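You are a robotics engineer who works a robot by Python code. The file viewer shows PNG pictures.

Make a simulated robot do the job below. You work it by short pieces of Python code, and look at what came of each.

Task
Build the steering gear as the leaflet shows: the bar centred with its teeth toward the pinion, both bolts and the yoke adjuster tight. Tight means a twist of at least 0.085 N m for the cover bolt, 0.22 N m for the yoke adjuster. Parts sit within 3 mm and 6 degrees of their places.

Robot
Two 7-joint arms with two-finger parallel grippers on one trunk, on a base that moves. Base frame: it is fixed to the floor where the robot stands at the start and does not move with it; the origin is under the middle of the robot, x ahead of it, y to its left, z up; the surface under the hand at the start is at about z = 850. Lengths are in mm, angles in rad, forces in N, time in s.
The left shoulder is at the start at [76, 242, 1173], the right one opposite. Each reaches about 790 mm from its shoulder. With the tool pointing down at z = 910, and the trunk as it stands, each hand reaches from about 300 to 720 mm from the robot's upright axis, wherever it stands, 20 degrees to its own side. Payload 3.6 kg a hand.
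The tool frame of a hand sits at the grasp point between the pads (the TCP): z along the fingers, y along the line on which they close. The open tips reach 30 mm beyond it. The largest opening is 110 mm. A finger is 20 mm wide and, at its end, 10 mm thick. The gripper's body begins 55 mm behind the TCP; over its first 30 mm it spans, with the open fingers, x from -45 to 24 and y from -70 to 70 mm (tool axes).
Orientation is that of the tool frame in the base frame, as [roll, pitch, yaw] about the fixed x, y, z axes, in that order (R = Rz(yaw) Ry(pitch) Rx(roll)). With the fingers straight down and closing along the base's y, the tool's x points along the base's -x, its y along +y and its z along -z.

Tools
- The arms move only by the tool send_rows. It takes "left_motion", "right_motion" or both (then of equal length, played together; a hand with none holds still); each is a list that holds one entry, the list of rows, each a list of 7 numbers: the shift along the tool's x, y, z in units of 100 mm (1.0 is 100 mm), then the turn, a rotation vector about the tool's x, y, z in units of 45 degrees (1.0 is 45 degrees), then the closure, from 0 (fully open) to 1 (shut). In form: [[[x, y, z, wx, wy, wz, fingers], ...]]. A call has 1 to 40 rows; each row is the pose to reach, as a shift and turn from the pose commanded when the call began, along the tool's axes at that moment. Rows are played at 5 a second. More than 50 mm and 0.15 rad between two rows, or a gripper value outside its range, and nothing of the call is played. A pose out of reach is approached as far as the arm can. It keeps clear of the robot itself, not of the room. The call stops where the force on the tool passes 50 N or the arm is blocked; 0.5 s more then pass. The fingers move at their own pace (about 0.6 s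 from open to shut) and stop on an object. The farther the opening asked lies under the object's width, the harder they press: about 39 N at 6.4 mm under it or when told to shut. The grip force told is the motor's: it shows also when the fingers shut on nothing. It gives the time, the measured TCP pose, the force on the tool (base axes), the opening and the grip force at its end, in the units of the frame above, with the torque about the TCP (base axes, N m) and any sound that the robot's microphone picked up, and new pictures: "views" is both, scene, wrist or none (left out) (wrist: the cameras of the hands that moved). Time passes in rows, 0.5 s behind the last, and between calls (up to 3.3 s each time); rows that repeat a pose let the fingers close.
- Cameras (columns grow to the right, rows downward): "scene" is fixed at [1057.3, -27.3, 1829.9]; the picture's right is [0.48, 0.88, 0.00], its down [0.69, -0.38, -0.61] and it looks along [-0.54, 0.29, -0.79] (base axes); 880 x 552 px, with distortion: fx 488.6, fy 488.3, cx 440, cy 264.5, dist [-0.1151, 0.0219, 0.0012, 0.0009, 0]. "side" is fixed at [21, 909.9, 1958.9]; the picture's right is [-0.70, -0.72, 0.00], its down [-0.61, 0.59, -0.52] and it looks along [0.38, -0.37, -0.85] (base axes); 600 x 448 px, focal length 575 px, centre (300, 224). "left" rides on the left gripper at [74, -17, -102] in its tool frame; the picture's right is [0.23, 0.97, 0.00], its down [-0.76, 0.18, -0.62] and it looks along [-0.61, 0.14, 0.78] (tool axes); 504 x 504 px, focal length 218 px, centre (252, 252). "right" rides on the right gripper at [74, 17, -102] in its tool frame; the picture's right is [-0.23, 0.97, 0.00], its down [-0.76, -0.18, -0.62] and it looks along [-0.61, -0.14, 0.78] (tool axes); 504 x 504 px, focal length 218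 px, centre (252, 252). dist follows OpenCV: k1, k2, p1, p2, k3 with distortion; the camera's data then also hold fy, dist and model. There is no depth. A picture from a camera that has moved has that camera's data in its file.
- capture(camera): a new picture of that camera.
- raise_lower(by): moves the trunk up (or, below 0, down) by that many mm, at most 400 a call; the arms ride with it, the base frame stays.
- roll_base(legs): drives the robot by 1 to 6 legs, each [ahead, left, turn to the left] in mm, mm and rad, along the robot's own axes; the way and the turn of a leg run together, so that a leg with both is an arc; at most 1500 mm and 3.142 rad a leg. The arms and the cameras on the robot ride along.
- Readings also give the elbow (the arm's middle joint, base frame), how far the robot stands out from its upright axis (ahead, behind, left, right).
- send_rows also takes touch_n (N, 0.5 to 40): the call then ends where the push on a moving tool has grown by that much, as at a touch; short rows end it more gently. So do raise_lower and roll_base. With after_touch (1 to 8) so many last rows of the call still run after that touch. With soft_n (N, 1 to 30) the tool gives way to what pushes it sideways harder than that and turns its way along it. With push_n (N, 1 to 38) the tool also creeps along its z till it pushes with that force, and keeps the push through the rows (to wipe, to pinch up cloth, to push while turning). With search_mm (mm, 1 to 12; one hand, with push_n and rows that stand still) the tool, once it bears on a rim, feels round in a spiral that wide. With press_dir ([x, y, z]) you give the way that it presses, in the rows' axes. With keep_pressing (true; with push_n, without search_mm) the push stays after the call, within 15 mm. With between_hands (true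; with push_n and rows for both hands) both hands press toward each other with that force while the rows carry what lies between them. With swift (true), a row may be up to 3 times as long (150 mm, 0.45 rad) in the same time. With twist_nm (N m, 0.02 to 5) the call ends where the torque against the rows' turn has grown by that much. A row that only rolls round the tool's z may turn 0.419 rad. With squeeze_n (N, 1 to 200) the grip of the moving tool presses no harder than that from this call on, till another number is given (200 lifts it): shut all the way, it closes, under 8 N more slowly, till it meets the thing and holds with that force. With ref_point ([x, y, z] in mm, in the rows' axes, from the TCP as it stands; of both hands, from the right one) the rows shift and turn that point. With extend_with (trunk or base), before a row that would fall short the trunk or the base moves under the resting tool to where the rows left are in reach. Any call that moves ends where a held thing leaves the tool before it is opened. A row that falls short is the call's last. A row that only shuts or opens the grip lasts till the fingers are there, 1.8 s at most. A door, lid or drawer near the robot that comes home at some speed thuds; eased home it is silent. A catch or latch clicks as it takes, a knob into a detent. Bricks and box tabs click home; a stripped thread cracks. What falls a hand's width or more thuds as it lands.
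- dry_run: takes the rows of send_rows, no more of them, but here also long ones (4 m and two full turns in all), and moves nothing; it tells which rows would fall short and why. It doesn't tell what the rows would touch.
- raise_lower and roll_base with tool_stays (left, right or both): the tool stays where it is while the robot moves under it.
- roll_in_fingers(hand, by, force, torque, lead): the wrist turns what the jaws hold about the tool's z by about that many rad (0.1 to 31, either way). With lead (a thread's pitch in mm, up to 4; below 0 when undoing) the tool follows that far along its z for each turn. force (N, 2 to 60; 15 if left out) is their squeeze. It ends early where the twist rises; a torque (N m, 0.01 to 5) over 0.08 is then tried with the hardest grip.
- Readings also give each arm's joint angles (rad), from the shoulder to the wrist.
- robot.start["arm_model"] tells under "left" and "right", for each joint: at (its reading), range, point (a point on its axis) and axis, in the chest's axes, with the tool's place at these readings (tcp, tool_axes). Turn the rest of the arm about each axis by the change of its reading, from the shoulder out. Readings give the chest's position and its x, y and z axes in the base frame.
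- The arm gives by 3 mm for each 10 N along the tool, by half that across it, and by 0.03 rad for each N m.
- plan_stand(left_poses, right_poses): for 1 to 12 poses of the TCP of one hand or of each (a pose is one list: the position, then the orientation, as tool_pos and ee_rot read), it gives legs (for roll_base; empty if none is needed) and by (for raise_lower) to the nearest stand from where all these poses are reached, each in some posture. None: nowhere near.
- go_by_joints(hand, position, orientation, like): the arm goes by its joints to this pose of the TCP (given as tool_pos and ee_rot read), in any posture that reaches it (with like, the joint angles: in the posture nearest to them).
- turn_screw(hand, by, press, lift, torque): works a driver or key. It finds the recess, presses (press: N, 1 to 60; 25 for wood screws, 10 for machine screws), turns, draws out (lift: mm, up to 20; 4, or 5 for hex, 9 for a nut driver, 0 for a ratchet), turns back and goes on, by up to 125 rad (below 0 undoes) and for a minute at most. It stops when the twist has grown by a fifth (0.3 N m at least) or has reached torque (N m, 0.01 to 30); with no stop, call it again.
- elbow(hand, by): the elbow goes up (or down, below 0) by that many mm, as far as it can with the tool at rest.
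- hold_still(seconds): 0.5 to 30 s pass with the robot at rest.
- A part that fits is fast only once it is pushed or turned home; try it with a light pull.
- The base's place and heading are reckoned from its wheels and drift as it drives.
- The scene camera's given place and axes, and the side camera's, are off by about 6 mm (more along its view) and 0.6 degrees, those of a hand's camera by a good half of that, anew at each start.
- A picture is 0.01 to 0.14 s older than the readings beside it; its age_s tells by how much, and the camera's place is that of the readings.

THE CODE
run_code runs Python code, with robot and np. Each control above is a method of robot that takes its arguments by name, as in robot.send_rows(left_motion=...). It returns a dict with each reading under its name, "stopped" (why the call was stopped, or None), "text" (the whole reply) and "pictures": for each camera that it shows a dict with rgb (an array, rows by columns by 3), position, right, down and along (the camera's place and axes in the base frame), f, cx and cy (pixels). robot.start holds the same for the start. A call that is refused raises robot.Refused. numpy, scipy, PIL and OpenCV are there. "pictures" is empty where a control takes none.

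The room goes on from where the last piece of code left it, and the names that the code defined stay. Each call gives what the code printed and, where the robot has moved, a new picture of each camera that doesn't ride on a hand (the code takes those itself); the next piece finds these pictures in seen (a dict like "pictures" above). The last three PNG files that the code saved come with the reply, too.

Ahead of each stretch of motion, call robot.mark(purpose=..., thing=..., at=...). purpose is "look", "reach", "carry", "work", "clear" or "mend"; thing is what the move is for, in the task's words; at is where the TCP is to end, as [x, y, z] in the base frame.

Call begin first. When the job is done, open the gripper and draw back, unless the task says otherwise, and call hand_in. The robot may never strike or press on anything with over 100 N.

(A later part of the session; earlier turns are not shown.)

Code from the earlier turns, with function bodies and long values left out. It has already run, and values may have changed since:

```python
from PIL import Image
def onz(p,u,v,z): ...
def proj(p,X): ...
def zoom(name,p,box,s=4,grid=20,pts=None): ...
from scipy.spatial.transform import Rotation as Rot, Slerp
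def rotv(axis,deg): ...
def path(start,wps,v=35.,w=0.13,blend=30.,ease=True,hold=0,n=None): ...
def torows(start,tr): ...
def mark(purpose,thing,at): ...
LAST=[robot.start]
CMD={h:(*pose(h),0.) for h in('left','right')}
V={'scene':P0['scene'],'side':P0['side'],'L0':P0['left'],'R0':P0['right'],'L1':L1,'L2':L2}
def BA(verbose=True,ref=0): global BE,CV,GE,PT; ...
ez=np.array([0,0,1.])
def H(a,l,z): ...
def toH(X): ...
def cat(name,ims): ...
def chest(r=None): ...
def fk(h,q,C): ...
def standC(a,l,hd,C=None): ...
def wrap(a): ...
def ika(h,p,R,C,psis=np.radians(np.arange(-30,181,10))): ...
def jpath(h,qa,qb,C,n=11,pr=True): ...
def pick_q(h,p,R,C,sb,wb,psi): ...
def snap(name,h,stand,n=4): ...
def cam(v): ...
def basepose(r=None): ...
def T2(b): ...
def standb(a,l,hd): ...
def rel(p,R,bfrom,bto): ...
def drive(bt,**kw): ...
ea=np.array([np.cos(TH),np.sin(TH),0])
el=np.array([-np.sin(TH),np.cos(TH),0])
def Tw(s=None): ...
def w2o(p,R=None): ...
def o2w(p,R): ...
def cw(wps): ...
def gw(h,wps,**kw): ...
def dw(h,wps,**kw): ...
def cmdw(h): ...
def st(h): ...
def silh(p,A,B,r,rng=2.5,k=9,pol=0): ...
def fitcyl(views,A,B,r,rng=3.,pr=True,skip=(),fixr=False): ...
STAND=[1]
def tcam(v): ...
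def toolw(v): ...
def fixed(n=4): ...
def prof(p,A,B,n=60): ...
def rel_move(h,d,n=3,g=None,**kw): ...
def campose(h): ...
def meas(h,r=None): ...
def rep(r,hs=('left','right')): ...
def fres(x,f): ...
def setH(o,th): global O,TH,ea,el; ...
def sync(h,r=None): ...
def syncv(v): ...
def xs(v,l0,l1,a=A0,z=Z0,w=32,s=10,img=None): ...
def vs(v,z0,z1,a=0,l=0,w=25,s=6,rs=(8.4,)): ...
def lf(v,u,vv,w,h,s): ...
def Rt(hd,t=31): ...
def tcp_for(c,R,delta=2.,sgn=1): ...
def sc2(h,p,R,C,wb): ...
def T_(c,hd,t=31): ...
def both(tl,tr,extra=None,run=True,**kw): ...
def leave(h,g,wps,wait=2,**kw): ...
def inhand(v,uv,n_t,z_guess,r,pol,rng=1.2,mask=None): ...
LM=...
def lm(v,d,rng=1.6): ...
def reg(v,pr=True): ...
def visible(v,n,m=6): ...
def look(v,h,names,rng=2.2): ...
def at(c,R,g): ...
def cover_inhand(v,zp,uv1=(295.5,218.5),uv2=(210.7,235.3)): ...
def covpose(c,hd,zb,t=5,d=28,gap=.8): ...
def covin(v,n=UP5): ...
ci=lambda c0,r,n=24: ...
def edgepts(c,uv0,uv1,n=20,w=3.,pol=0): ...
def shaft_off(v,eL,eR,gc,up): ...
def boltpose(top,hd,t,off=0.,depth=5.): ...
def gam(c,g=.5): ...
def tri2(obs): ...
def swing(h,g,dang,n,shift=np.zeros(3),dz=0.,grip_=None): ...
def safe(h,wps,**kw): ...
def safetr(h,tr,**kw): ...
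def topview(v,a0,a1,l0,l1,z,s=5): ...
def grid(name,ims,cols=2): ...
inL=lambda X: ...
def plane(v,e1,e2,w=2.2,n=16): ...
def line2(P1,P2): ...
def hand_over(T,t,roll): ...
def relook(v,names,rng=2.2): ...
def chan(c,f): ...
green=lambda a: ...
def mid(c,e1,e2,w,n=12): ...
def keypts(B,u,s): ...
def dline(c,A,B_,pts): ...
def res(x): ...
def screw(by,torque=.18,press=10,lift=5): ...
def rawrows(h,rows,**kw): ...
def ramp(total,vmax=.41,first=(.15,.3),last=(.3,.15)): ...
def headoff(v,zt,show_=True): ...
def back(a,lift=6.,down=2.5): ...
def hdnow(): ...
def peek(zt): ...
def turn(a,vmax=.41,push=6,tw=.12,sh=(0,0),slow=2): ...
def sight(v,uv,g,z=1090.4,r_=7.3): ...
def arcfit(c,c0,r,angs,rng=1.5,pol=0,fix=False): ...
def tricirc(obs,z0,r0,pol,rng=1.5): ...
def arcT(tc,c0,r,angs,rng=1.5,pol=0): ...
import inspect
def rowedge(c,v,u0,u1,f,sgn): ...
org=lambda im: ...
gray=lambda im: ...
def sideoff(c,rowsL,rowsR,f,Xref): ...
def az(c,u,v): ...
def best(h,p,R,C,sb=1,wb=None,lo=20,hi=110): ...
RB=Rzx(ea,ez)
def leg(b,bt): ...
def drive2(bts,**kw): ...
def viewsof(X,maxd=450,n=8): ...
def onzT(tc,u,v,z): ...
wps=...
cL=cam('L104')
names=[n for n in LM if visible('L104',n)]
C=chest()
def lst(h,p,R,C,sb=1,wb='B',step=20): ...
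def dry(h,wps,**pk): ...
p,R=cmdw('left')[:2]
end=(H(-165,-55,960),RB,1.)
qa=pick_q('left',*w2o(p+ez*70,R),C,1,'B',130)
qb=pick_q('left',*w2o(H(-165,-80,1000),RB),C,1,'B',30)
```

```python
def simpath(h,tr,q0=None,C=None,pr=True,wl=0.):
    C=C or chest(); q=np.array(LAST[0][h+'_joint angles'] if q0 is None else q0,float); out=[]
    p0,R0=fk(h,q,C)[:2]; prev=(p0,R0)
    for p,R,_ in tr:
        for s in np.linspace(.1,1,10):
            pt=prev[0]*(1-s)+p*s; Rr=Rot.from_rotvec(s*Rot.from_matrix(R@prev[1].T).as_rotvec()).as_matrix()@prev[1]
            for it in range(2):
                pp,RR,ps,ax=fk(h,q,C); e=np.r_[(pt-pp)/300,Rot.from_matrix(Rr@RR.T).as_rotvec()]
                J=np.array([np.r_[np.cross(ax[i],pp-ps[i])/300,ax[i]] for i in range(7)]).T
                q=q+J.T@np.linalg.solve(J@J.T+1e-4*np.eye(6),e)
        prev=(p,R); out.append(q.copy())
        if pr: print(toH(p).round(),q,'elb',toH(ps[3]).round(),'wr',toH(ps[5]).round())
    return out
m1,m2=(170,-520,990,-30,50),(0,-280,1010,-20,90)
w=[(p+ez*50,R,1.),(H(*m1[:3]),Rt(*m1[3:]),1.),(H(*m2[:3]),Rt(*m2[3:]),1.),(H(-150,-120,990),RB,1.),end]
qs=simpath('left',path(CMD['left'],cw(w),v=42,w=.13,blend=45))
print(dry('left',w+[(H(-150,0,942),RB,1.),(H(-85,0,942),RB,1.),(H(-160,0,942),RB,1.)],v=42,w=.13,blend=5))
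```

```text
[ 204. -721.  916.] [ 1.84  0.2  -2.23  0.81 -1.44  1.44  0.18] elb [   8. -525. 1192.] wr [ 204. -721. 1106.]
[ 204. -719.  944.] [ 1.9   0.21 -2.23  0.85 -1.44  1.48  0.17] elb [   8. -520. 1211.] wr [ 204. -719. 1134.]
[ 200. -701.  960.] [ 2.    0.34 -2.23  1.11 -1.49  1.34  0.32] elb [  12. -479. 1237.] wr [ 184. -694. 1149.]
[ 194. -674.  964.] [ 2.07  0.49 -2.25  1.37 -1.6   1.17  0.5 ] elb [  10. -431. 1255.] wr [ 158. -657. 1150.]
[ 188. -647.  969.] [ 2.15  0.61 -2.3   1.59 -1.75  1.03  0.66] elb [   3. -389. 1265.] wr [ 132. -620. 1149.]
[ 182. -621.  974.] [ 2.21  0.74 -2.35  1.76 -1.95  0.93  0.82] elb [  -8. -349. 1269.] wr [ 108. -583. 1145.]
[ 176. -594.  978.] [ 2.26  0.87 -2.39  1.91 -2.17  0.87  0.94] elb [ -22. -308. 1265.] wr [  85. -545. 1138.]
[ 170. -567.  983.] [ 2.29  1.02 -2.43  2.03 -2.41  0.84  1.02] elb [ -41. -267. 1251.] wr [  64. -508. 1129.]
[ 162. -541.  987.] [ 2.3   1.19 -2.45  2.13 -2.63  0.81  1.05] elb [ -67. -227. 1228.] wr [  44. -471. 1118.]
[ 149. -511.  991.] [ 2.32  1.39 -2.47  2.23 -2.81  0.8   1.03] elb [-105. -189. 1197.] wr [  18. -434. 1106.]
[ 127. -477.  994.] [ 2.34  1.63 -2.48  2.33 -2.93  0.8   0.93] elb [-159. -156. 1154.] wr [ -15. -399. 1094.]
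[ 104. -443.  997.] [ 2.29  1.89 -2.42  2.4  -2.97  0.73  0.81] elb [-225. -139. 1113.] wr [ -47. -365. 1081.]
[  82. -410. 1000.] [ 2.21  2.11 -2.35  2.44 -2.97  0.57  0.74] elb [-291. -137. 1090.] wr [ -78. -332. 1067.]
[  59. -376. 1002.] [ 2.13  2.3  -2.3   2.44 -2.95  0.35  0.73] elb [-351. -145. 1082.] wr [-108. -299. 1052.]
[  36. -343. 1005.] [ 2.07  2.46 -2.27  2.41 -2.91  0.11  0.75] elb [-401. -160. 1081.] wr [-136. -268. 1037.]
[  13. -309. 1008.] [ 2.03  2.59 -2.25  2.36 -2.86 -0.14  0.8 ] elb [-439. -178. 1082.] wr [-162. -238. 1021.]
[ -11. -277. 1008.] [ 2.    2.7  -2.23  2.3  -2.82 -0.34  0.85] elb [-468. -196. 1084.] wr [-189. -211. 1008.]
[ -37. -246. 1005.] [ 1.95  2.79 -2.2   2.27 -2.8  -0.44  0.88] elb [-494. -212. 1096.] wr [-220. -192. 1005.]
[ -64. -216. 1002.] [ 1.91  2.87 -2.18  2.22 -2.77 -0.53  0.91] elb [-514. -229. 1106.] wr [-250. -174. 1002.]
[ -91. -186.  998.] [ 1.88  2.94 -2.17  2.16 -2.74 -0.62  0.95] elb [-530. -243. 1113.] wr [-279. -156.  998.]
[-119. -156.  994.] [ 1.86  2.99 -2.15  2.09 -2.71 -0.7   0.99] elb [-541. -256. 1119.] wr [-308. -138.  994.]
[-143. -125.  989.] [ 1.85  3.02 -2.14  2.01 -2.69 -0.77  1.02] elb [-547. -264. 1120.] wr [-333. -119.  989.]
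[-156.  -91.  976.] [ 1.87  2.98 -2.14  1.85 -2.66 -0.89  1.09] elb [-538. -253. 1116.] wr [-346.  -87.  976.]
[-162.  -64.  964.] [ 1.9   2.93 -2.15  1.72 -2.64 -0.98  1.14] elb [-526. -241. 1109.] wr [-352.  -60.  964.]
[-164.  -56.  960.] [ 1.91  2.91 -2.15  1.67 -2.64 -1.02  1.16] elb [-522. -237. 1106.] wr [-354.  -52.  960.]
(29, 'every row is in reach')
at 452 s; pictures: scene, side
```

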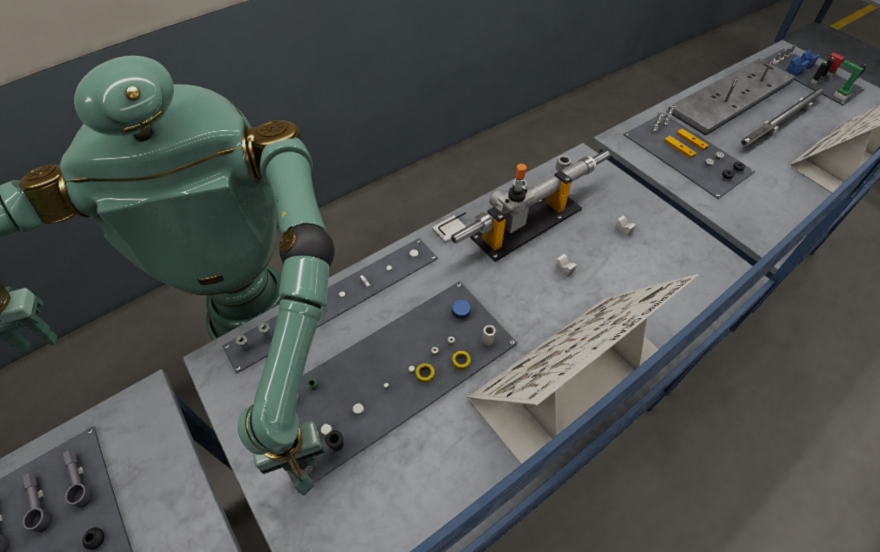

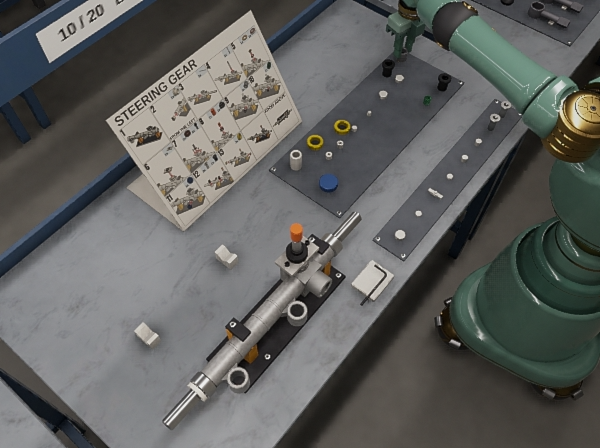

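```python
for stnd in [(-460,-630,5),(-460,-600,10),(-480,-580,10),(-460,-630,15)]:
    C=standC(*stnd); print(stnd)
    for nm,p_,R_ in [('spr',H(72,-615,900),Rt(-20,0)),('blue',H(109,-247,892),Rt(10,0)),('bore',H(-90,0,942),RB),('bore2',H(-165,-55,960),RB)]:
        xs_=[x for x in ika('left',*w2o(p_,R_),C,np.radians(np.arange(20,161,10))) if x[4]>0.15]
        print('  ',nm,{k:(min(x[0] for x in xs_ if (x[1],x[2])==k),max(x[0] for x in xs_ if (x[1],x[2])==k)) for k in set((x[1],x[2]) for x in xs_)})
C=standC(-460,-600,10); lst('left',H(-90,0,942),RB,C,1,'B',10); print(); lst('left',H(-90,0,942),RB,C,2,'B',10); print(); lst('left',H(-90,0,942),RB,C,2,'A',10)
```

```text
(-460, -630, 5)
   spr {(1, 'A'): (20, 140), (1, 'B'): (20, 140)}
   blue {(1, 'A'): (20, 130), (1, 'B'): (20, 130)}
   bore {(2, 'A'): (130, 160), (1, 'A'): (20, 110), (1, 'B'): (20, 100)}
   bore2 {(2, 'A'): (100, 160), (2, 'B'): (90, 160), (1, 'A'): (20, 60), (1, 'B'): (20, 90)}
(-460, -600, 10)
   spr {(1, 'A'): (60, 110), (1, 'B'): (70, 110)}
   blue {(1, 'A'): (20, 130), (1, 'B'): (20, 130)}
   bore {(2, 'A'): (130, 160), (2, 'B'): (150, 160), (1, 'A'): (20, 120), (1, 'B'): (20, 90)}
   bore2 {(2, 'A'): (120, 160), (2, 'B'): (130, 160), (1, 'A'): (20, 90), (1, 'B'): (20, 90)}
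(-480, -580, 10)
   spr {}
   blue {(1, 'A'): (20, 130), (1, 'B'): (20, 130)}
   bore {(2, 'A'): (130, 160), (2, 'B'): (140, 160), (1, 'A'): (20, 120), (1, 'B'): (20, 90)}
   bore2 {(2, 'A'): (120, 160), (2, 'B'): (120, 160), (1, 'A'): (20, 100), (1, 'B'): (20, 90)}
(-460, -630, 15)
   spr {}
   blue {(1, 'A'): (20, 130), (1, 'B'): (20, 130)}
   bore {(1, 'A'): (20, 120), (1, 'B'): (20, 100)}
   bore2 {(2, 'A'): (120, 160), (2, 'B'): (140, 160), (1, 'A'): (20, 100), (1, 'B'): (20, 90)}
    -30 [ 0.63  0.05  1.32  1.67 -2.66  1.96 -1.97] m 0.20 elb [-286. -284.  899.]
    -20 [ 0.51  0.09  1.21  1.67 -2.47  1.79 -1.84] m 0.40 elb [-318. -279.  887.]
    -10 [ 0.39  0.14  1.1   1.67 -2.28  1.62 -1.73] m 0.54 elb [-351. -271.  879.]
    0 [ 0.29  0.2   1.    1.67 -2.11  1.45 -1.64] m 0.60 elb [-384. -259.  876.]
    10 [ 0.18  0.27  0.9   1.67 -1.94  1.28 -1.57] m 0.67 elb [-416. -244.  879.]
    20 [ 0.08  0.35  0.8   1.67 -1.78  1.12 -1.52] m 0.75 elb [-446. -227.  887.]
    30 [-0.01  0.44  0.72  1.67 -1.6   0.96 -1.5 ] m 0.84 elb [-472. -208.  899.]
    40 [-0.1   0.54  0.64  1.67 -1.4   0.81 -1.51] m 0.85 elb [-495. -187.  917.]
    50 [-0.18  0.64  0.56  1.67 -1.16  0.67 -1.58] m 0.85 elb [-513. -166.  938.]
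    60 [-0.26  0.75  0.49  1.67 -0.87  0.55 -1.72] m 0.85 elb [-526. -145.  963.]
    70 [-0.34  0.86  0.43  1.67 -0.49  0.47 -1.97] m 0.81 elb [-534. -124.  990.]
    80 [-0.42  0.98  0.37  1.67 -0.06  0.45 -2.3 ] m 0.70 elb [-536. -104. 1019.]
    90 [-0.5   1.09  0.31  1.67  0.35  0.49 -2.64] m 0.36 elb [-532.  -86. 1049.]
    100 [-0.59  1.21  0.27  1.67  0.65  0.58 -2.91] m 0.09 elb [-522.  -71. 1079.]
    110 [-0.7   1.33  0.26  1.67  0.86  0.71 -3.1 ] m -0.09 elb [-507.  -58. 1108.]
    120 [-0.91  1.45  0.34  1.67  1.01  0.85  3.06] m -0.05 elb [-487.  -48. 1136.]
    130 [-2.53  1.54  1.83  1.67  1.11  1.    2.96] m -1.38 elb [-463.  -42. 1160.]
    140 [2.63 1.44 2.83 1.67 1.18 1.16 2.89] m -0.27 elb [-435.  -40. 1181.]
    150 [2.45 1.32 2.89 1.67 1.24 1.33 2.83] m -0.32 elb [-404.  -41. 1199.]
    160 [2.34 1.2  2.86 1.67 1.29 1.49 2.79] m -0.30 elb [-372.  -46. 1212.]
    170 [2.26 1.08 2.82 1.67 1.33 1.66 2.75] m -0.25 elb [-338.  -55. 1219.]
    180 [2.18 0.96 2.77 1.67 1.36 1.83 2.71] m -0.20 elb [-305.  -66. 1222.]

    -30 [-2.51  3.09 -1.82  1.67 -2.66  1.96 -1.97] m -1.36 elb [-286. -284.  899.]
    -20 [-2.63  3.06 -1.93  1.67 -2.47  1.79 -1.84] m -1.48 elb [-318. -279.  887.]
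    -10 [-2.75  3.01 -2.04  1.67 -2.28  1.62 -1.73] m -1.60 elb [-351. -271.  879.]
    0 [-2.86  2.94 -2.15  1.67 -2.11  1.45 -1.64] m -1.70 elb [-384. -259.  876.]
    10 [-2.96  2.87 -2.24  1.67 -1.94  1.28 -1.57] m -1.81 elb [-416. -244.  879.]
    20 [-3.06  2.79 -2.34  1.67 -1.78  1.12 -1.52] m -1.91 elb [-446. -227.  887.]
    30 [ 3.13  2.7  -2.42  1.67 -1.6   0.96 -1.5 ] m -0.16 elb [-472. -208.  899.]
    40 [ 3.04  2.6  -2.5   1.67 -1.4   0.81 -1.51] m -0.08 elb [-495. -187.  917.]
    50 [ 2.96  2.5  -2.58  1.67 -1.16  0.67 -1.58] m -0.01 elb [-513. -166.  938.]
    60 [ 2.88  2.39 -2.65  1.67 -0.87  0.55 -1.72] m -0.08 elb [-526. -145.  963.]
    70 [ 2.8   2.28 -2.72  1.67 -0.49  0.47 -1.97] m -0.15 elb [-534. -124.  990.]
    80 [ 2.72  2.16 -2.77  1.67 -0.06  0.45 -2.3 ] m -0.21 elb [-536. -104. 1019.]
    90 [ 2.64  2.05 -2.83  1.67  0.35  0.49 -2.64] m -0.26 elb [-532.  -86. 1049.]
    100 [ 2.55  1.93 -2.87  1.67  0.65  0.58 -2.91] m -0.30 elb [-522.  -71. 1079.]
    110 [ 2.44  1.81 -2.89  1.67  0.86  0.71 -3.1 ] m -0.32 elb [-507.  -58. 1108.]
    120 [ 2.23  1.69 -2.81  1.67  1.01  0.85  3.06] m -0.24 elb [-487.  -48. 1136.]
    130 [ 0.61  1.6  -1.31  1.67  1.11  1.    2.96] m 0.04 elb [-463.  -42. 1160.]
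    140 [-0.51  1.71 -0.31  1.67  1.18  1.16  2.89] m 0.11 elb [-435.  -40. 1181.]
    150 [-0.69  1.83 -0.26  1.67  1.24  1.33  2.83] m 0.17 elb [-404.  -41. 1199.]
    160 [-0.8   1.95 -0.28  1.67  1.29  1.49  2.79] m 0.22 elb [-372.  -46. 1212.]
    170 [-0.88  2.06 -0.32  1.67  1.33  1.66  2.75] m 0.26 elb [-338.  -55. 1219.]
    180 [-0.97  2.18 -0.37  1.67  1.36  1.83  2.71] m 0.19 elb [-305.  -66. 1222.]

    -30 [-2.51  3.09 -1.82  1.67  1.77 -1.96  2.45] m -1.36 elb [-286. -284.  899.]
    -20 [-2.63  3.06 -1.93  1.67  1.79 -1.79  2.42] m -1.48 elb [-318. -279.  887.]
    -10 [-2.75  3.01 -2.04  1.67  1.82 -1.62  2.38] m -1.60 elb [-351. -271.  879.]
    0 [-2.86  2.94 -2.15  1.67  1.86 -1.45  2.34] m -1.70 elb [-384. -259.  876.]
    10 [-2.96  2.87 -2.24  1.67  1.91 -1.28  2.29] m -1.81 elb [-416. -244.  879.]
    20 [-3.06  2.79 -2.34  1.67  1.97 -1.12  2.23] m -1.91 elb [-446. -227.  887.]
    30 [ 3.13  2.7  -2.42  1.67  2.06 -0.96  2.15] m -0.16 elb [-472. -208.  899.]
    40 [ 3.04  2.6  -2.5   1.67  2.17 -0.81  2.05] m -0.08 elb [-495. -187.  917.]
    50 [ 2.96  2.5  -2.58  1.67  2.32 -0.67  1.91] m -0.01 elb [-513. -166.  938.]
    60 [ 2.88  2.39 -2.65  1.67  2.56 -0.55  1.7 ] m -0.08 elb [-526. -145.  963.]
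    70 [ 2.8   2.28 -2.72  1.67  2.89 -0.47  1.42] m -0.15 elb [-534. -124.  990.]
    80 [ 2.72  2.16 -2.77  1.67 -2.97 -0.45  1.07] m -0.21 elb [-536. -104. 1019.]
    90 [ 2.64  2.05 -2.83  1.67 -2.55 -0.49  0.75] m -0.26 elb [-532.  -86. 1049.]
    100 [ 2.55  1.93 -2.87  1.67 -2.19 -0.58  0.53] m -0.30 elb [-522.  -71. 1079.]
    110 [ 2.44  1.81 -2.89  1.67 -1.92 -0.71  0.41] m -0.32 elb [-507.  -58. 1108.]
    120 [ 2.23  1.69 -2.81  1.67 -1.69 -0.85  0.36] m -0.24 elb [-487.  -48. 1136.]
    130 [ 0.61  1.6  -1.31  1.67 -1.5  -1.    0.35] m 0.85 elb [-463.  -42. 1160.]
    140 [-0.51  1.71 -0.31  1.67 -1.32 -1.16  0.38] m 0.64 elb [-435.  -40. 1181.]
    150 [-0.69  1.83 -0.26  1.67 -1.16 -1.33  0.44] m 0.46 elb [-404.  -41. 1199.]
    160 [-0.8   1.95 -0.28  1.67 -0.99 -1.49  0.51] m 0.35 elb [-372.  -46. 1212.]
    170 [-0.88  2.06 -0.32  1.67 -0.81 -1.66  0.61] m 0.27 elb [-338.  -55. 1219.]
    180 [-0.97  2.18 -0.37  1.67 -0.63 -1.83  0.72] m 0.19 elb [-305.  -66. 1222.]
at 452 s; pictures: none, as the robot has not moved
```

```python
C=chest(); p,R=cmdw('left')[:2]
qa=pick_q('left',*w2o(p+ez*70,R),C,1,'B',130)
for mid,psi in [((150,-500,1020,-15,45),60),((150,-450,1020,-10,40),60),((130,-400,1030,0,45),55),((170,-560,1010,-15,35),60)]:
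    qb=pick_q('left',*w2o(H(*mid[:3]),Rt(*mid[3:])),C,1,'B',psi); print(mid,qb,jpath('left',qa,qb,C,pr=False))
qb=pick_q('left',*w2o(H(150,-450,1020),Rt(-10,40)),C,1,'B',60); jpath('left',qa,qb,C)
q0=pick_q('left',*w2o(p+ez*55,R),C,1,'B',70)
w=[(H(170,-520,1000),Rt(-15,40),1.),(H(0,-260,1020),Rt(-5,75),1.),(H(-150,-120,990),RB,1.),end]
qs=simpath('left',path((*w2o(p+ez*55,R),1.),cw(w),v=42,w=.13,blend=45),q0)
```

```text
(150, -500, 1020, -15, 45) [ 0.58  1.03 -0.27  2.27 -3.03  1.83  0.24] (np.float64(168.80276629680398), np.float64(871.5245133089949))
(150, -450, 1020, -10, 40) [ 0.46  1.08 -0.08  2.24 -2.96  1.9   0.17] (np.float64(169.20895362456412), np.float64(874.1915202906825))
(130, -400, 1030, 0, 45) [0.18 1.02 0.25 2.36 3.14 2.01 0.14] (np.float64(286.3868656055977), np.float64(963.1314379184494))
(170, -560, 1010, -15, 35) [ 0.98  0.89 -0.65  2.05 -3.04  2.02  0.2 ] (np.float64(130.16602995216138), np.float64(894.9119658266785))
   0.0 tcpH [ 204. -720.  976.] z [-0. -0. -1.] wrist [ 204. -721. 1166.] dev 0
   0.1 tcpH [ 152. -726.  920.] z [-0.15 -0.04 -0.99] wrist [ 182. -722. 1108.] dev 77
   0.2 tcpH [ 108. -729.  889.] z [-0.25 -0.1  -0.96] wrist [ 158. -716. 1072.] dev 130
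   0.3 tcpH [  80. -727.  875.] z [-0.29 -0.17 -0.94] wrist [ 138. -701. 1054.] dev 160
   0.4 tcpH [  68. -717.  874.] z [-0.27 -0.25 -0.93] wrist [ 125. -676. 1051.] dev 169
   0.5 tcpH [  71. -696.  881.] z [-0.2  -0.32 -0.93] wrist [ 116. -641. 1057.] dev 161
   0.6 tcpH [  85. -664.  892.] z [-0.08 -0.36 -0.93] wrist [ 109. -597. 1069.] dev 141
   0.7 tcpH [ 105. -619.  910.] z [ 0.08 -0.36 -0.93] wrist [  97. -549. 1087.] dev 112
   0.8 tcpH [ 124. -566.  936.] z [ 0.27 -0.3  -0.91] wrist [  80. -503. 1109.] dev 79
   0.9 tcpH [ 138. -510.  972.] z [ 0.46 -0.19 -0.86] wrist [  55. -463. 1136.] dev 43
   1.0 tcpH [ 143. -457. 1020.] z [ 0.64 -0.05 -0.77] wrist [  23. -433. 1166.] dev 0
[ 202. -712.  963.] [ 1.53  0.33 -1.21  0.96 -2.62  2.07 -0.01] elb [  13. -488. 1125.] wr [ 196. -710. 1153.]
[ 196. -686.  968.] [ 1.48  0.47 -1.17  1.22 -2.66  2.05  0.1 ] elb [  15. -442. 1114.] wr [ 174. -680. 1157.]
[ 189. -651.  975.] [ 1.41  0.64 -1.13  1.5  -2.7   2.    0.2 ] elb [   9. -388. 1104.] wr [ 143. -638. 1159.]
[ 181. -616.  982.] [ 1.34  0.79 -1.07  1.72 -2.75  1.93  0.29] elb [  -5. -340. 1097.] wr [ 114. -597. 1159.]
[ 173. -581.  989.] [ 1.25  0.93 -1.01  1.91 -2.78  1.84  0.36] elb [ -26. -296. 1093.] wr [  85. -556. 1156.]
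[ 164. -547.  996.] [ 1.13  1.08 -0.94  2.06 -2.81  1.71  0.46] elb [ -53. -253. 1096.] wr [  57. -515. 1149.]
[ 150. -512. 1001.] [ 1.01  1.25 -0.87  2.2  -2.82  1.55  0.59] elb [ -85. -213. 1110.] wr [  27. -478. 1142.]
[ 130. -477. 1004.] [ 0.89  1.44 -0.85  2.33 -2.84  1.38  0.77] elb [-121. -179. 1142.] wr [  -5. -443. 1134.]
[ 108. -442. 1007.] [ 0.81  1.66 -0.9   2.44 -2.94  1.18  1.04] elb [-159. -155. 1189.] wr [ -37. -410. 1125.]
[  86. -407. 1009.] [ 0.82  1.85 -1.06  2.52 -3.14  1.01  1.33] elb [-197. -146. 1233.] wr [ -68. -377. 1116.]
[  65. -372. 1012.] [ 0.89  2.01 -1.29  2.57 -3.42  0.91  1.59] elb [-237. -142. 1259.] wr [ -98. -344. 1105.]
[  43. -338. 1014.] [ 1.01  2.14 -1.54  2.58 -3.72  0.83  1.8 ] elb [-282. -140. 1269.] wr [-128. -312. 1094.]
[  21. -303. 1017.] [ 1.16  2.27 -1.78  2.56 -4.    0.74  1.99] elb [-333. -141. 1264.] wr [-155. -280. 1083.]
[  -2. -270. 1018.] [ 1.34  2.41 -1.98  2.51 -4.28  0.62  2.2 ] elb [-391. -150. 1244.] wr [-184. -250. 1069.]
[ -28. -239. 1015.] [ 1.51  2.59 -2.1   2.45 -4.6   0.46  2.48] elb [-449. -170. 1215.] wr [-213. -222. 1056.]
[ -57. -211. 1009.] [ 1.51  2.68 -2.17  2.37 -5.06  0.53  2.84] elb [-474. -187. 1216.] wr [-244. -197. 1040.]
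[ -86. -183. 1003.] [ 1.46  2.7  -2.25  2.27 -5.32  0.74  2.98] elb [-479. -193. 1228.] wr [-275. -172. 1024.]
[-116. -155.  997.] [ 1.46  2.73 -2.31  2.16 -5.5   0.92  3.06] elb [-486. -198. 1229.] wr [-305. -147. 1009.]
[-142. -125.  990.] [ 1.49  2.74 -2.37  2.02 -5.64  1.08  3.11] elb [-491. -201. 1220.] wr [-332. -121.  992.]
[-156.  -91.  976.] [ 1.53  2.7  -2.4   1.85 -5.73  1.19  3.16] elb [-484. -193. 1208.] wr [-346.  -87.  976.]
[-162.  -65.  964.] [ 1.57  2.66 -2.42  1.72 -5.77  1.27  3.21] elb [-474. -185. 1195.] wr [-352.  -61.  964.]
[-164.  -56.  960.] [ 1.58  2.64 -2.43  1.67 -5.79  1.29  3.22] elb [-471. -182. 1190.] wr [-354.  -52.  960.]
at 452 s; pictures: none, as the robot has not moved
```

```python
w=[(p+ez*50,R,1.),(H(260,-600,990),Rt(-15,55),1.),(H(220,-350,1000),Rt(-5,90),1.),(H(40,-215,1005),RB,1.),(H(-140,-130,990),RB,1.),end]
print(dry('left',w,v=42,w=.13,blend=45))
for psi in (130,90,70):
    print(psi); q0=pick_q('left',*w2o(p,R),C,1,'B',psi)
    qs=simpath('left',path(CMD['left'],cw(w),v=42,w=.13,blend=45),q0,pr=False); print(np.array(qs)[::3]); print(qs[-1])
```

```text
(29, 'left hand would fall short: row 10, 11, 12, 13, 14, 15, 16, 17, 18, 19, 20, 21, 22, 23, 24, 25, 26, 27, 28, 29 (row 10: joint 5 at its end (1 is at the shoulder); short b')
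130
[[ 1.86  0.18 -2.29  0.81 -1.36  1.41  0.17]
 [ 2.07  0.36 -2.32  1.22 -1.5   1.14  0.5 ]
 [ 2.21  0.53 -2.47  1.61 -2.05  0.79  1.17]
 [ 2.19  0.77 -2.49  1.85 -2.95  0.93  1.68]
 [ 2.18  1.19 -2.57  2.03 -3.63  1.12  1.78]
 [ 2.15  1.6  -2.61  2.03 -4.19  1.1   1.95]
 [ 2.01  2.14 -2.37  2.21 -4.31  0.75  1.97]
 [ 1.87  2.58 -2.25  2.24 -4.85  0.48  2.58]
 [ 1.55  2.72 -2.33  2.12 -5.5   0.92  3.04]
 [ 1.57  2.66 -2.42  1.72 -5.78  1.26  3.21]]
[ 1.59  2.64 -2.43  1.67 -5.8   1.29  3.23]
90
[[ 1.62  0.27 -1.59  0.81 -2.16  1.76  0.11]
 [ 1.67  0.5  -1.56  1.22 -2.29  1.66  0.35]
 [ 1.61  0.76 -1.53  1.61 -2.6   1.42  0.67]
 [ 1.48  0.99 -1.51  1.85 -3.03  1.22  0.99]
 [ 1.27  1.34 -1.49  2.03 -3.55  1.06  1.41]
 [ 1.09  1.58 -1.56  2.03 -4.2   1.13  1.97]
 [ 1.    1.89 -1.73  2.21 -4.49  1.27  2.18]
 [ 0.94  2.13 -2.01  2.24 -4.89  1.46  2.4 ]
 [ 1.    2.26 -2.4   2.12 -5.33  1.72  2.52]
 [ 1.2   2.23 -2.67  1.72 -5.52  1.91  2.7 ]]
[ 1.23  2.22 -2.7   1.67 -5.53  1.92  2.72]
70
[[ 1.48  0.25 -1.23  0.81 -2.57  1.95 -0.01]
 [ 1.47  0.47 -1.19  1.22 -2.66  1.91  0.17]
 [ 1.32  0.71 -1.1   1.61 -2.86  1.66  0.41]
 [ 1.1   0.91 -1.    1.85 -3.13  1.34  0.69]
 [ 0.74  1.28 -0.87  2.03 -3.5   1.04  1.21]
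 [ 0.43  1.59 -0.91  2.03 -4.2   1.14  1.98]
 [ 0.32  1.92 -1.22  2.21 -4.54  1.51  2.23]
 [ 0.3   2.04 -1.64  2.24 -4.96  1.9   2.31]
 [ 0.46  2.   -2.18  2.12 -5.47  2.33  2.19]
 [ 0.81  1.86 -2.71  1.72 -5.68  2.67  2.18]]
[ 0.87  1.84 -2.78  1.67 -5.69  2.7   2.18]
at 452 s; pictures: scene, side
```

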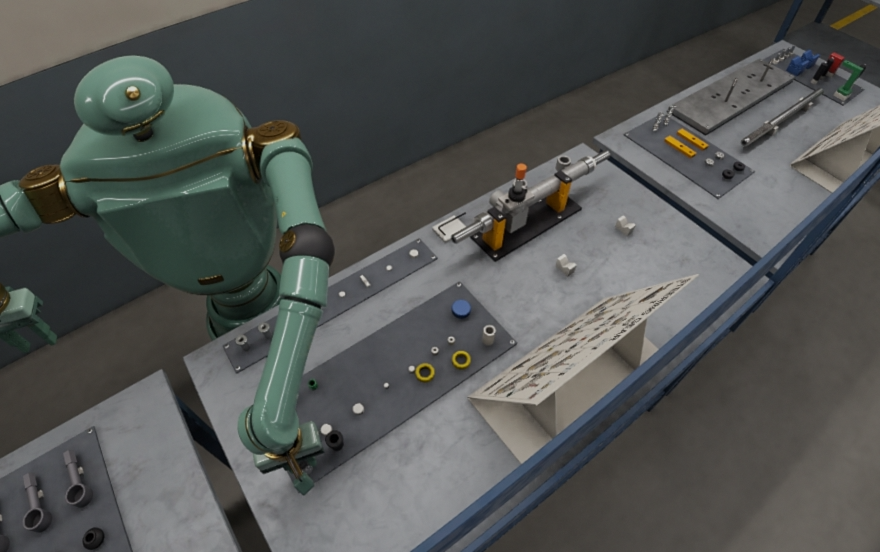

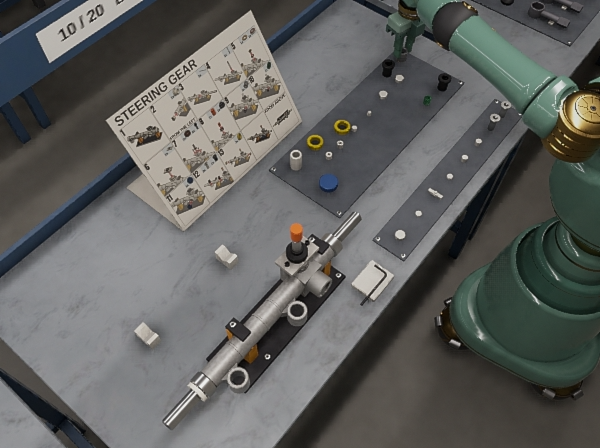

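```python
def simw(h,q0,C,wps,pr=3,**pk):
    p0,R0=fk(h,q0,C)[:2]; tr=path((p0,R0,1.),cw(wps),**dict(dict(v=42,w=.13,blend=45),**pk)); qs=np.array(simpath(h,tr,q0,C,pr=False))
    rg=np.array(robot.start['arm_model'][h]['range']); m=np.minimum(qs-rg[:,0],rg[:,1]-qs).min(0)
    print(len(tr),'margins',m,'end',qs[-1],'elb',toH(fk(h,qs[-1],C)[2][3]).round()); return qs[-1]
for stnd in [(-455,-643,5),(-460,-620,8),(-470,-590,5)]:
    print(stnd); C=standC(*stnd); q0=np.array([1.9,0.21,-2.23,0.85,-1.44,1.48,0.17])
    q1=simw('left',q0,C,[(H(60,-250,1020),Rt(10,35),1.),(H(-110,-110,1010),Rt(0,80),1.),(H(-160,-55,960),RB,1.),(H(-150,0,942),RB,1.),(H(-90,0,942),RB,1.)])
    q2=simw('left',q1,C,[(H(-135,0,950),RB,1.),(H(-110,-110,1020),Rt(0,70),1.),(H(50,-300,1010),Rt(0,25),1.),(H(72,-615,940),Rt(-15,0),1.),(H(72,-615,900),Rt(-15,0),1.)])
    q3=simw('left',q2,C,[(H(72,-615,950),Rt(-15,0),1.),(H(50,-300,1010),Rt(0,25),1.),(H(-110,-110,1020),Rt(0,70),1.),(H(-135,0,945),RB,1.),(H(-100,0,942),RB,1.)])
    q4=simw('left',q3,C,[(H(-135,0,950),RB,1.),(H(-110,-110,1020),Rt(0,70),1.),(H(90,-240,980),Rt(0,5),1.),(H(109,-247,892),Rt(0,0),1.)])
```

```text
(-455, -643, 5)
19 margins [ 0.06 -0.08 -0.05  0.21  0.24  1.44  1.25] end [ 2.9   2.48 -2.39  1.5  -1.11  0.85 -1.71] elb [-485. -200.  948.]
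21 margins [0.1  0.04 0.2  0.2  0.45 1.35 1.29] end [ 1.79  0.04 -1.94  1.29 -1.82  1.46  0.42] elb [ -83. -387. 1181.]
21 margins [0.1  0.05 0.19 0.2  0.45 1.34 1.27] end [ 2.87  2.49 -2.37  1.52 -1.08  0.85 -1.73] elb [-493. -201.  951.]
17 margins [0.13 0.05 0.22 0.29 0.64 1.3  1.27] end [ 1.75  0.73 -1.94  1.18 -1.84  1.49 -0.12] elb [-163. -191. 1168.]
(-460, -620, 8)
18 margins [ 0.42  0.38 -0.21  0.19  0.08  1.44  1.96] end [ 2.48  1.96 -2.77  1.59 -2.31 -0.63  0.68] elb [-515.  -93. 1078.]
21 margins [ 0.55  0.3  -0.15  0.17  0.32  1.2   2.27] end [ 1.68 -0.1  -1.8   1.1  -1.98  1.61  0.3 ] elb [-102. -390. 1152.]
21 margins [ 0.53  0.31 -0.16  0.17  0.32  1.19  2.26] end [ 2.44  1.98 -2.72  1.61 -2.34 -0.63  0.71] elb [-523.  -96. 1078.]
17 margins [ 0.59  0.5  -0.1   0.24  0.33  1.19  2.25] end [ 1.65  0.61 -1.75  1.1  -2.    1.6  -0.14] elb [-167. -183. 1146.]
(-470, -590, 5)
18 margins [ 0.36  0.24 -0.09  0.11 -0.02  1.44  1.86] end [ 2.44  2.11 -2.65  1.71 -2.48 -0.5   0.69] elb [-530.  -82. 1056.]
21 margins [ 0.58  0.26 -0.05  0.09  0.2   1.25  2.27] end [ 1.72 -0.14 -1.88  1.02 -1.87  1.56  0.31] elb [-101. -392. 1161.]
21 margins [ 0.57  0.26 -0.06  0.09  0.2   1.24  2.27] end [ 2.4   2.13 -2.62  1.72 -2.48 -0.52  0.7 ] elb [-538.  -84. 1058.]
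17 margins [ 0.62  0.38 -0.01  0.15  0.26  1.28  2.27] end [ 1.72  0.63 -1.89  1.16 -1.89  1.52 -0.03] elb [-157. -164. 1162.]
at 452 s; pictures: none, as the robot has not moved
```

```python
sd=robot.capture(camera='side')['pictures']['side']; sc=robot.capture(camera='scene')['pictures']['scene']
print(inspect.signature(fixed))
cat('a.png',[gam(sd,.55).crop((380,180,600,448)).resize((880,1072),Image.BICUBIC) if isinstance(gam(sd,.55),Image.Image) else zoom(None,gam(sd,.55),(380,180,600,448),4,20), zoom(None,gam(sc,.55),(120,300,320,552),4,20)])
cat('b.png',[zoom(None,gam(cam('R100'),.55),(60,60,300,270),4,20),zoom(None,gam(cam('L100'),.55),(60,150,400,290),3,20)])
```

```text
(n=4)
at 452 s; pictures: a.png, b.png
```

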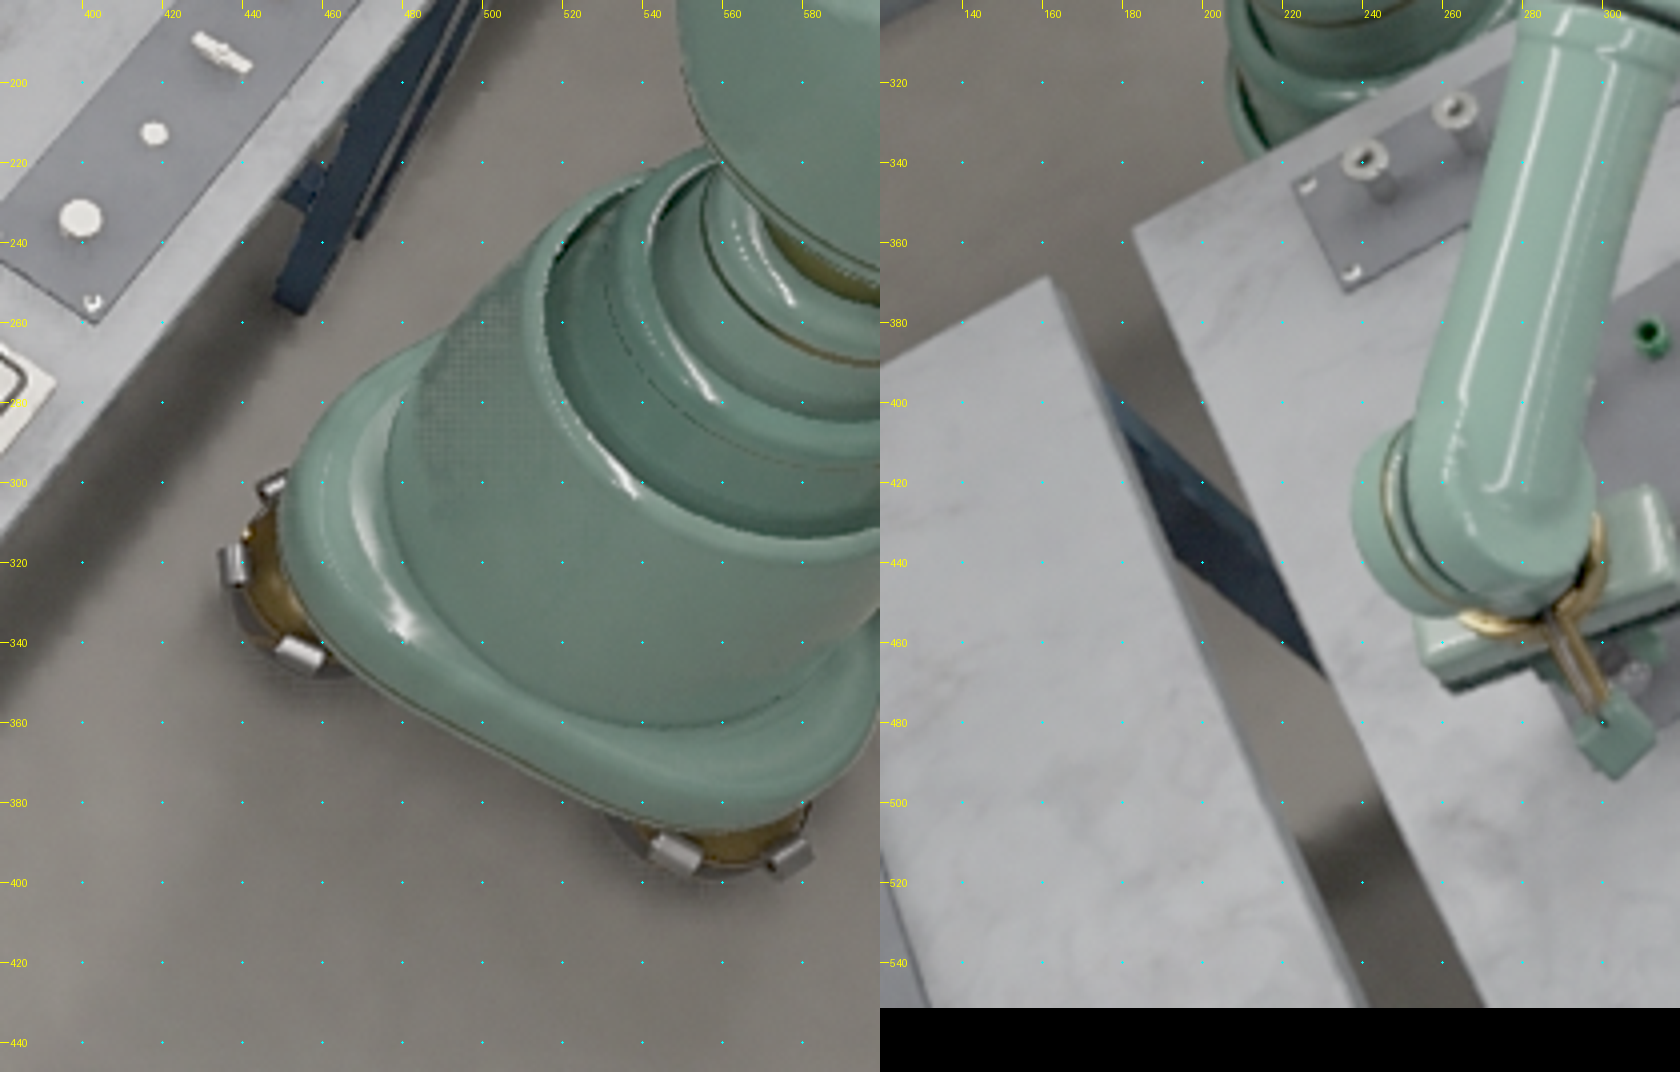

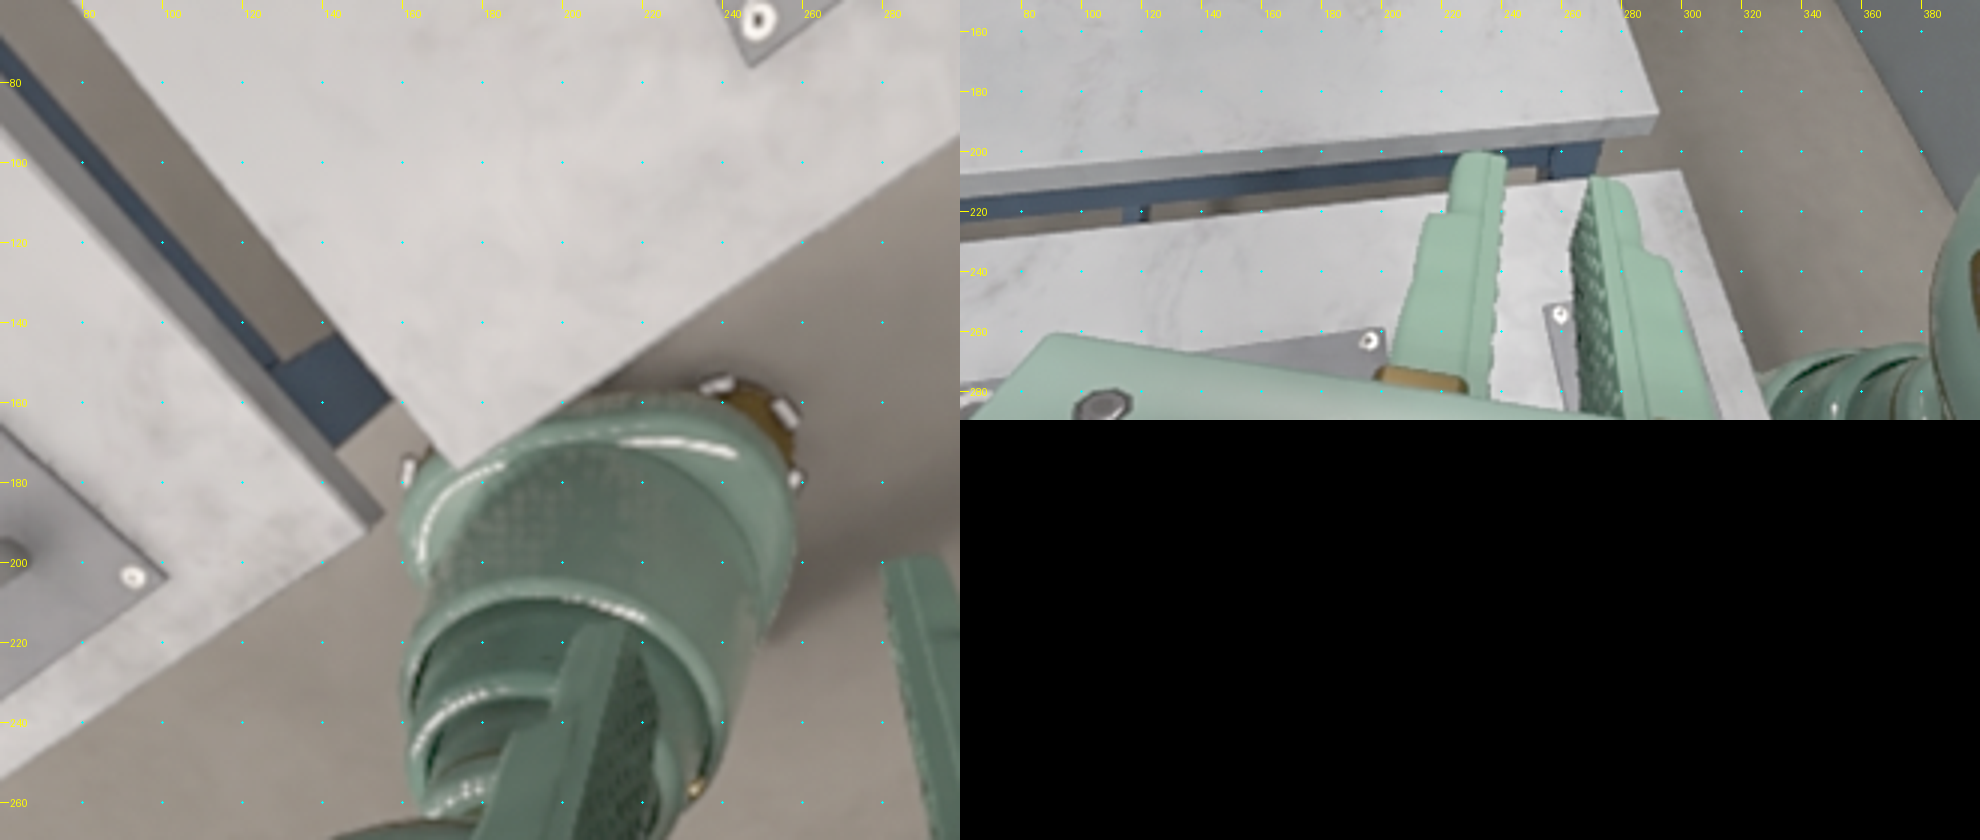

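```python
sv=[v for v in V if V[v]['rgb'].shape[:2]==(448,600)]; print(sv); cs_=cam(sv[0])
for nm,uv,z in [('leg foot',(448,254),0),('leg foot2',(455,258),0),('leg nb',(470,239),0),('FL wheel',(435,320),70),('FL wheel b',(444,301),90),('FL c',(454,346),70),('RL',(548,397),70),('RL2',(582,394),70)]:
    X=onz(cs_,*uv,z); Xo=w2o(X,np.eye(3))[0]; t,Rb=T2(basepose()); print(nm,toH(X).round(),(Rb.T@(Xo-t)).round(),round(np.linalg.norm((Xo-t)[:2])))
print(toH(onz(cam('R100'),151,192,851)),toH(onz(cam('R100'),174,176,851)))
```

```text
['side', 'side1', 'sd']
leg foot [-106. -791.    0.] [374. -14.   0.] 374
leg foot2 [-136. -793.    0.] [347. -27.   0.] 348
leg nb [-138. -904.   -0.] [ 387. -130.   -0.] 408
FL wheel [-217. -494.   70.] [160. 221.  70.] 273
FL wheel b [-205. -565.   90.] [198. 160.  90.] 254
FL c [-318. -454.   70.] [ 52. 220.  70.] 226
RL [-645. -498.   70.] [-235.   57.   70.] 242
RL2 [-727. -577.   70.] [-281.  -46.   70.] 285
[-167.99 -833.96  851.  ] [-167.5  -886.62  851.  ]
at 452 s; pictures: none, as the robot has not moved
```

```python
V.pop('L104',None)
mark('carry','yoke',H(-102,0,942))
p,R=cmdw('left')[:2]
r=safe('left',[(p+ez*50,R,1.),(H(185,-690,1000),R,1.)],v=40,blend=25)
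def standw(a,l,hd):
    p_,R_=w2o(H(a,l,0),rotv(ez,hd)@np.c_[ea,el,ez]); return np.array([p_[0],p_[1],np.arctan2(R_[1,0],R_[0,0])])
r=drive2([standw(-468,-605,10)])
STAND[0]=5; BE[5]=BE[4].copy()
cL=snap('L104','left',5); cL=cam('L104')
names=[n for n in LM if visible('L104',n) and n not in('orange','hR','hL')]; print(names, {n:proj(cL,PT[n]).round(1).tolist() for n in names})
zoom('a.png',cL,(0,0,504,300),3,20,pts=[proj(cL,PT[n]) for n in names])
```

```text
t 453.1 stopped: None
  left [ 660.3 -121.8  998.7] F [-0.1, 0.8, 0.2] mean None T [0.0, 0.02, -0.01] w 28.3 gf 39.0 q [2.093, 0.353, -2.231, 1.187, -1.471, 1.491, 0.316]
   H cmd [ 185. -690. 1000.] meas [ 184.8  -690.85  998.7 ] F(a,l,z) [-0.    0.81  0.2 ] T [ 0.    0.02 -0.01]
left cmd-meas [0.81 5.49 0.5 ] 0.0107
right cmd-meas [2.27 4.38 0.5 ] 0.0071
t 455.1 stopped: None
  left [535.6 241.4 999.5] F [0.0, 0.1, -0.1] mean None T [-0.02, -0.01, -0.01] w 28.3 gf 38.7 q [2.093, 0.354, -2.231, 1.19, -1.471, 1.491, 0.318]
  right [ 439.9 -247.  1099.5] F [-0.7, 0.1, 0.5] mean None T [0.01, -0.02, -0.01] w 41.7 gf 0.1 q [1.965, 1.079, -1.422, 2.203, 2.679, -2.238, -1.257]
base [   4.5  -100.4     0.28] H [-475.66 -598.02    0.  ] 8.863635145610722
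['sA', 'tA', 'p1', 'pg1', 'pg2', 'pg3', 'pg4', 'blue', 'y1', 'y2'] {'sA': [137.9, 156.4], 'tA': [120.8, 230.1], 'p1': [140.2, 260.8], 'pg1': [414.5, 192.5], 'pg2': [375.0, 163.3], 'pg3': [461.2, 215.0], 'pg4': [493.5, 239.9], 'blue': [194.4, 121.6], 'y1': [337.1, 47.7], 'y2': [384.4, 132.0]}
at 455 s; pictures: scene, side, a.png
```

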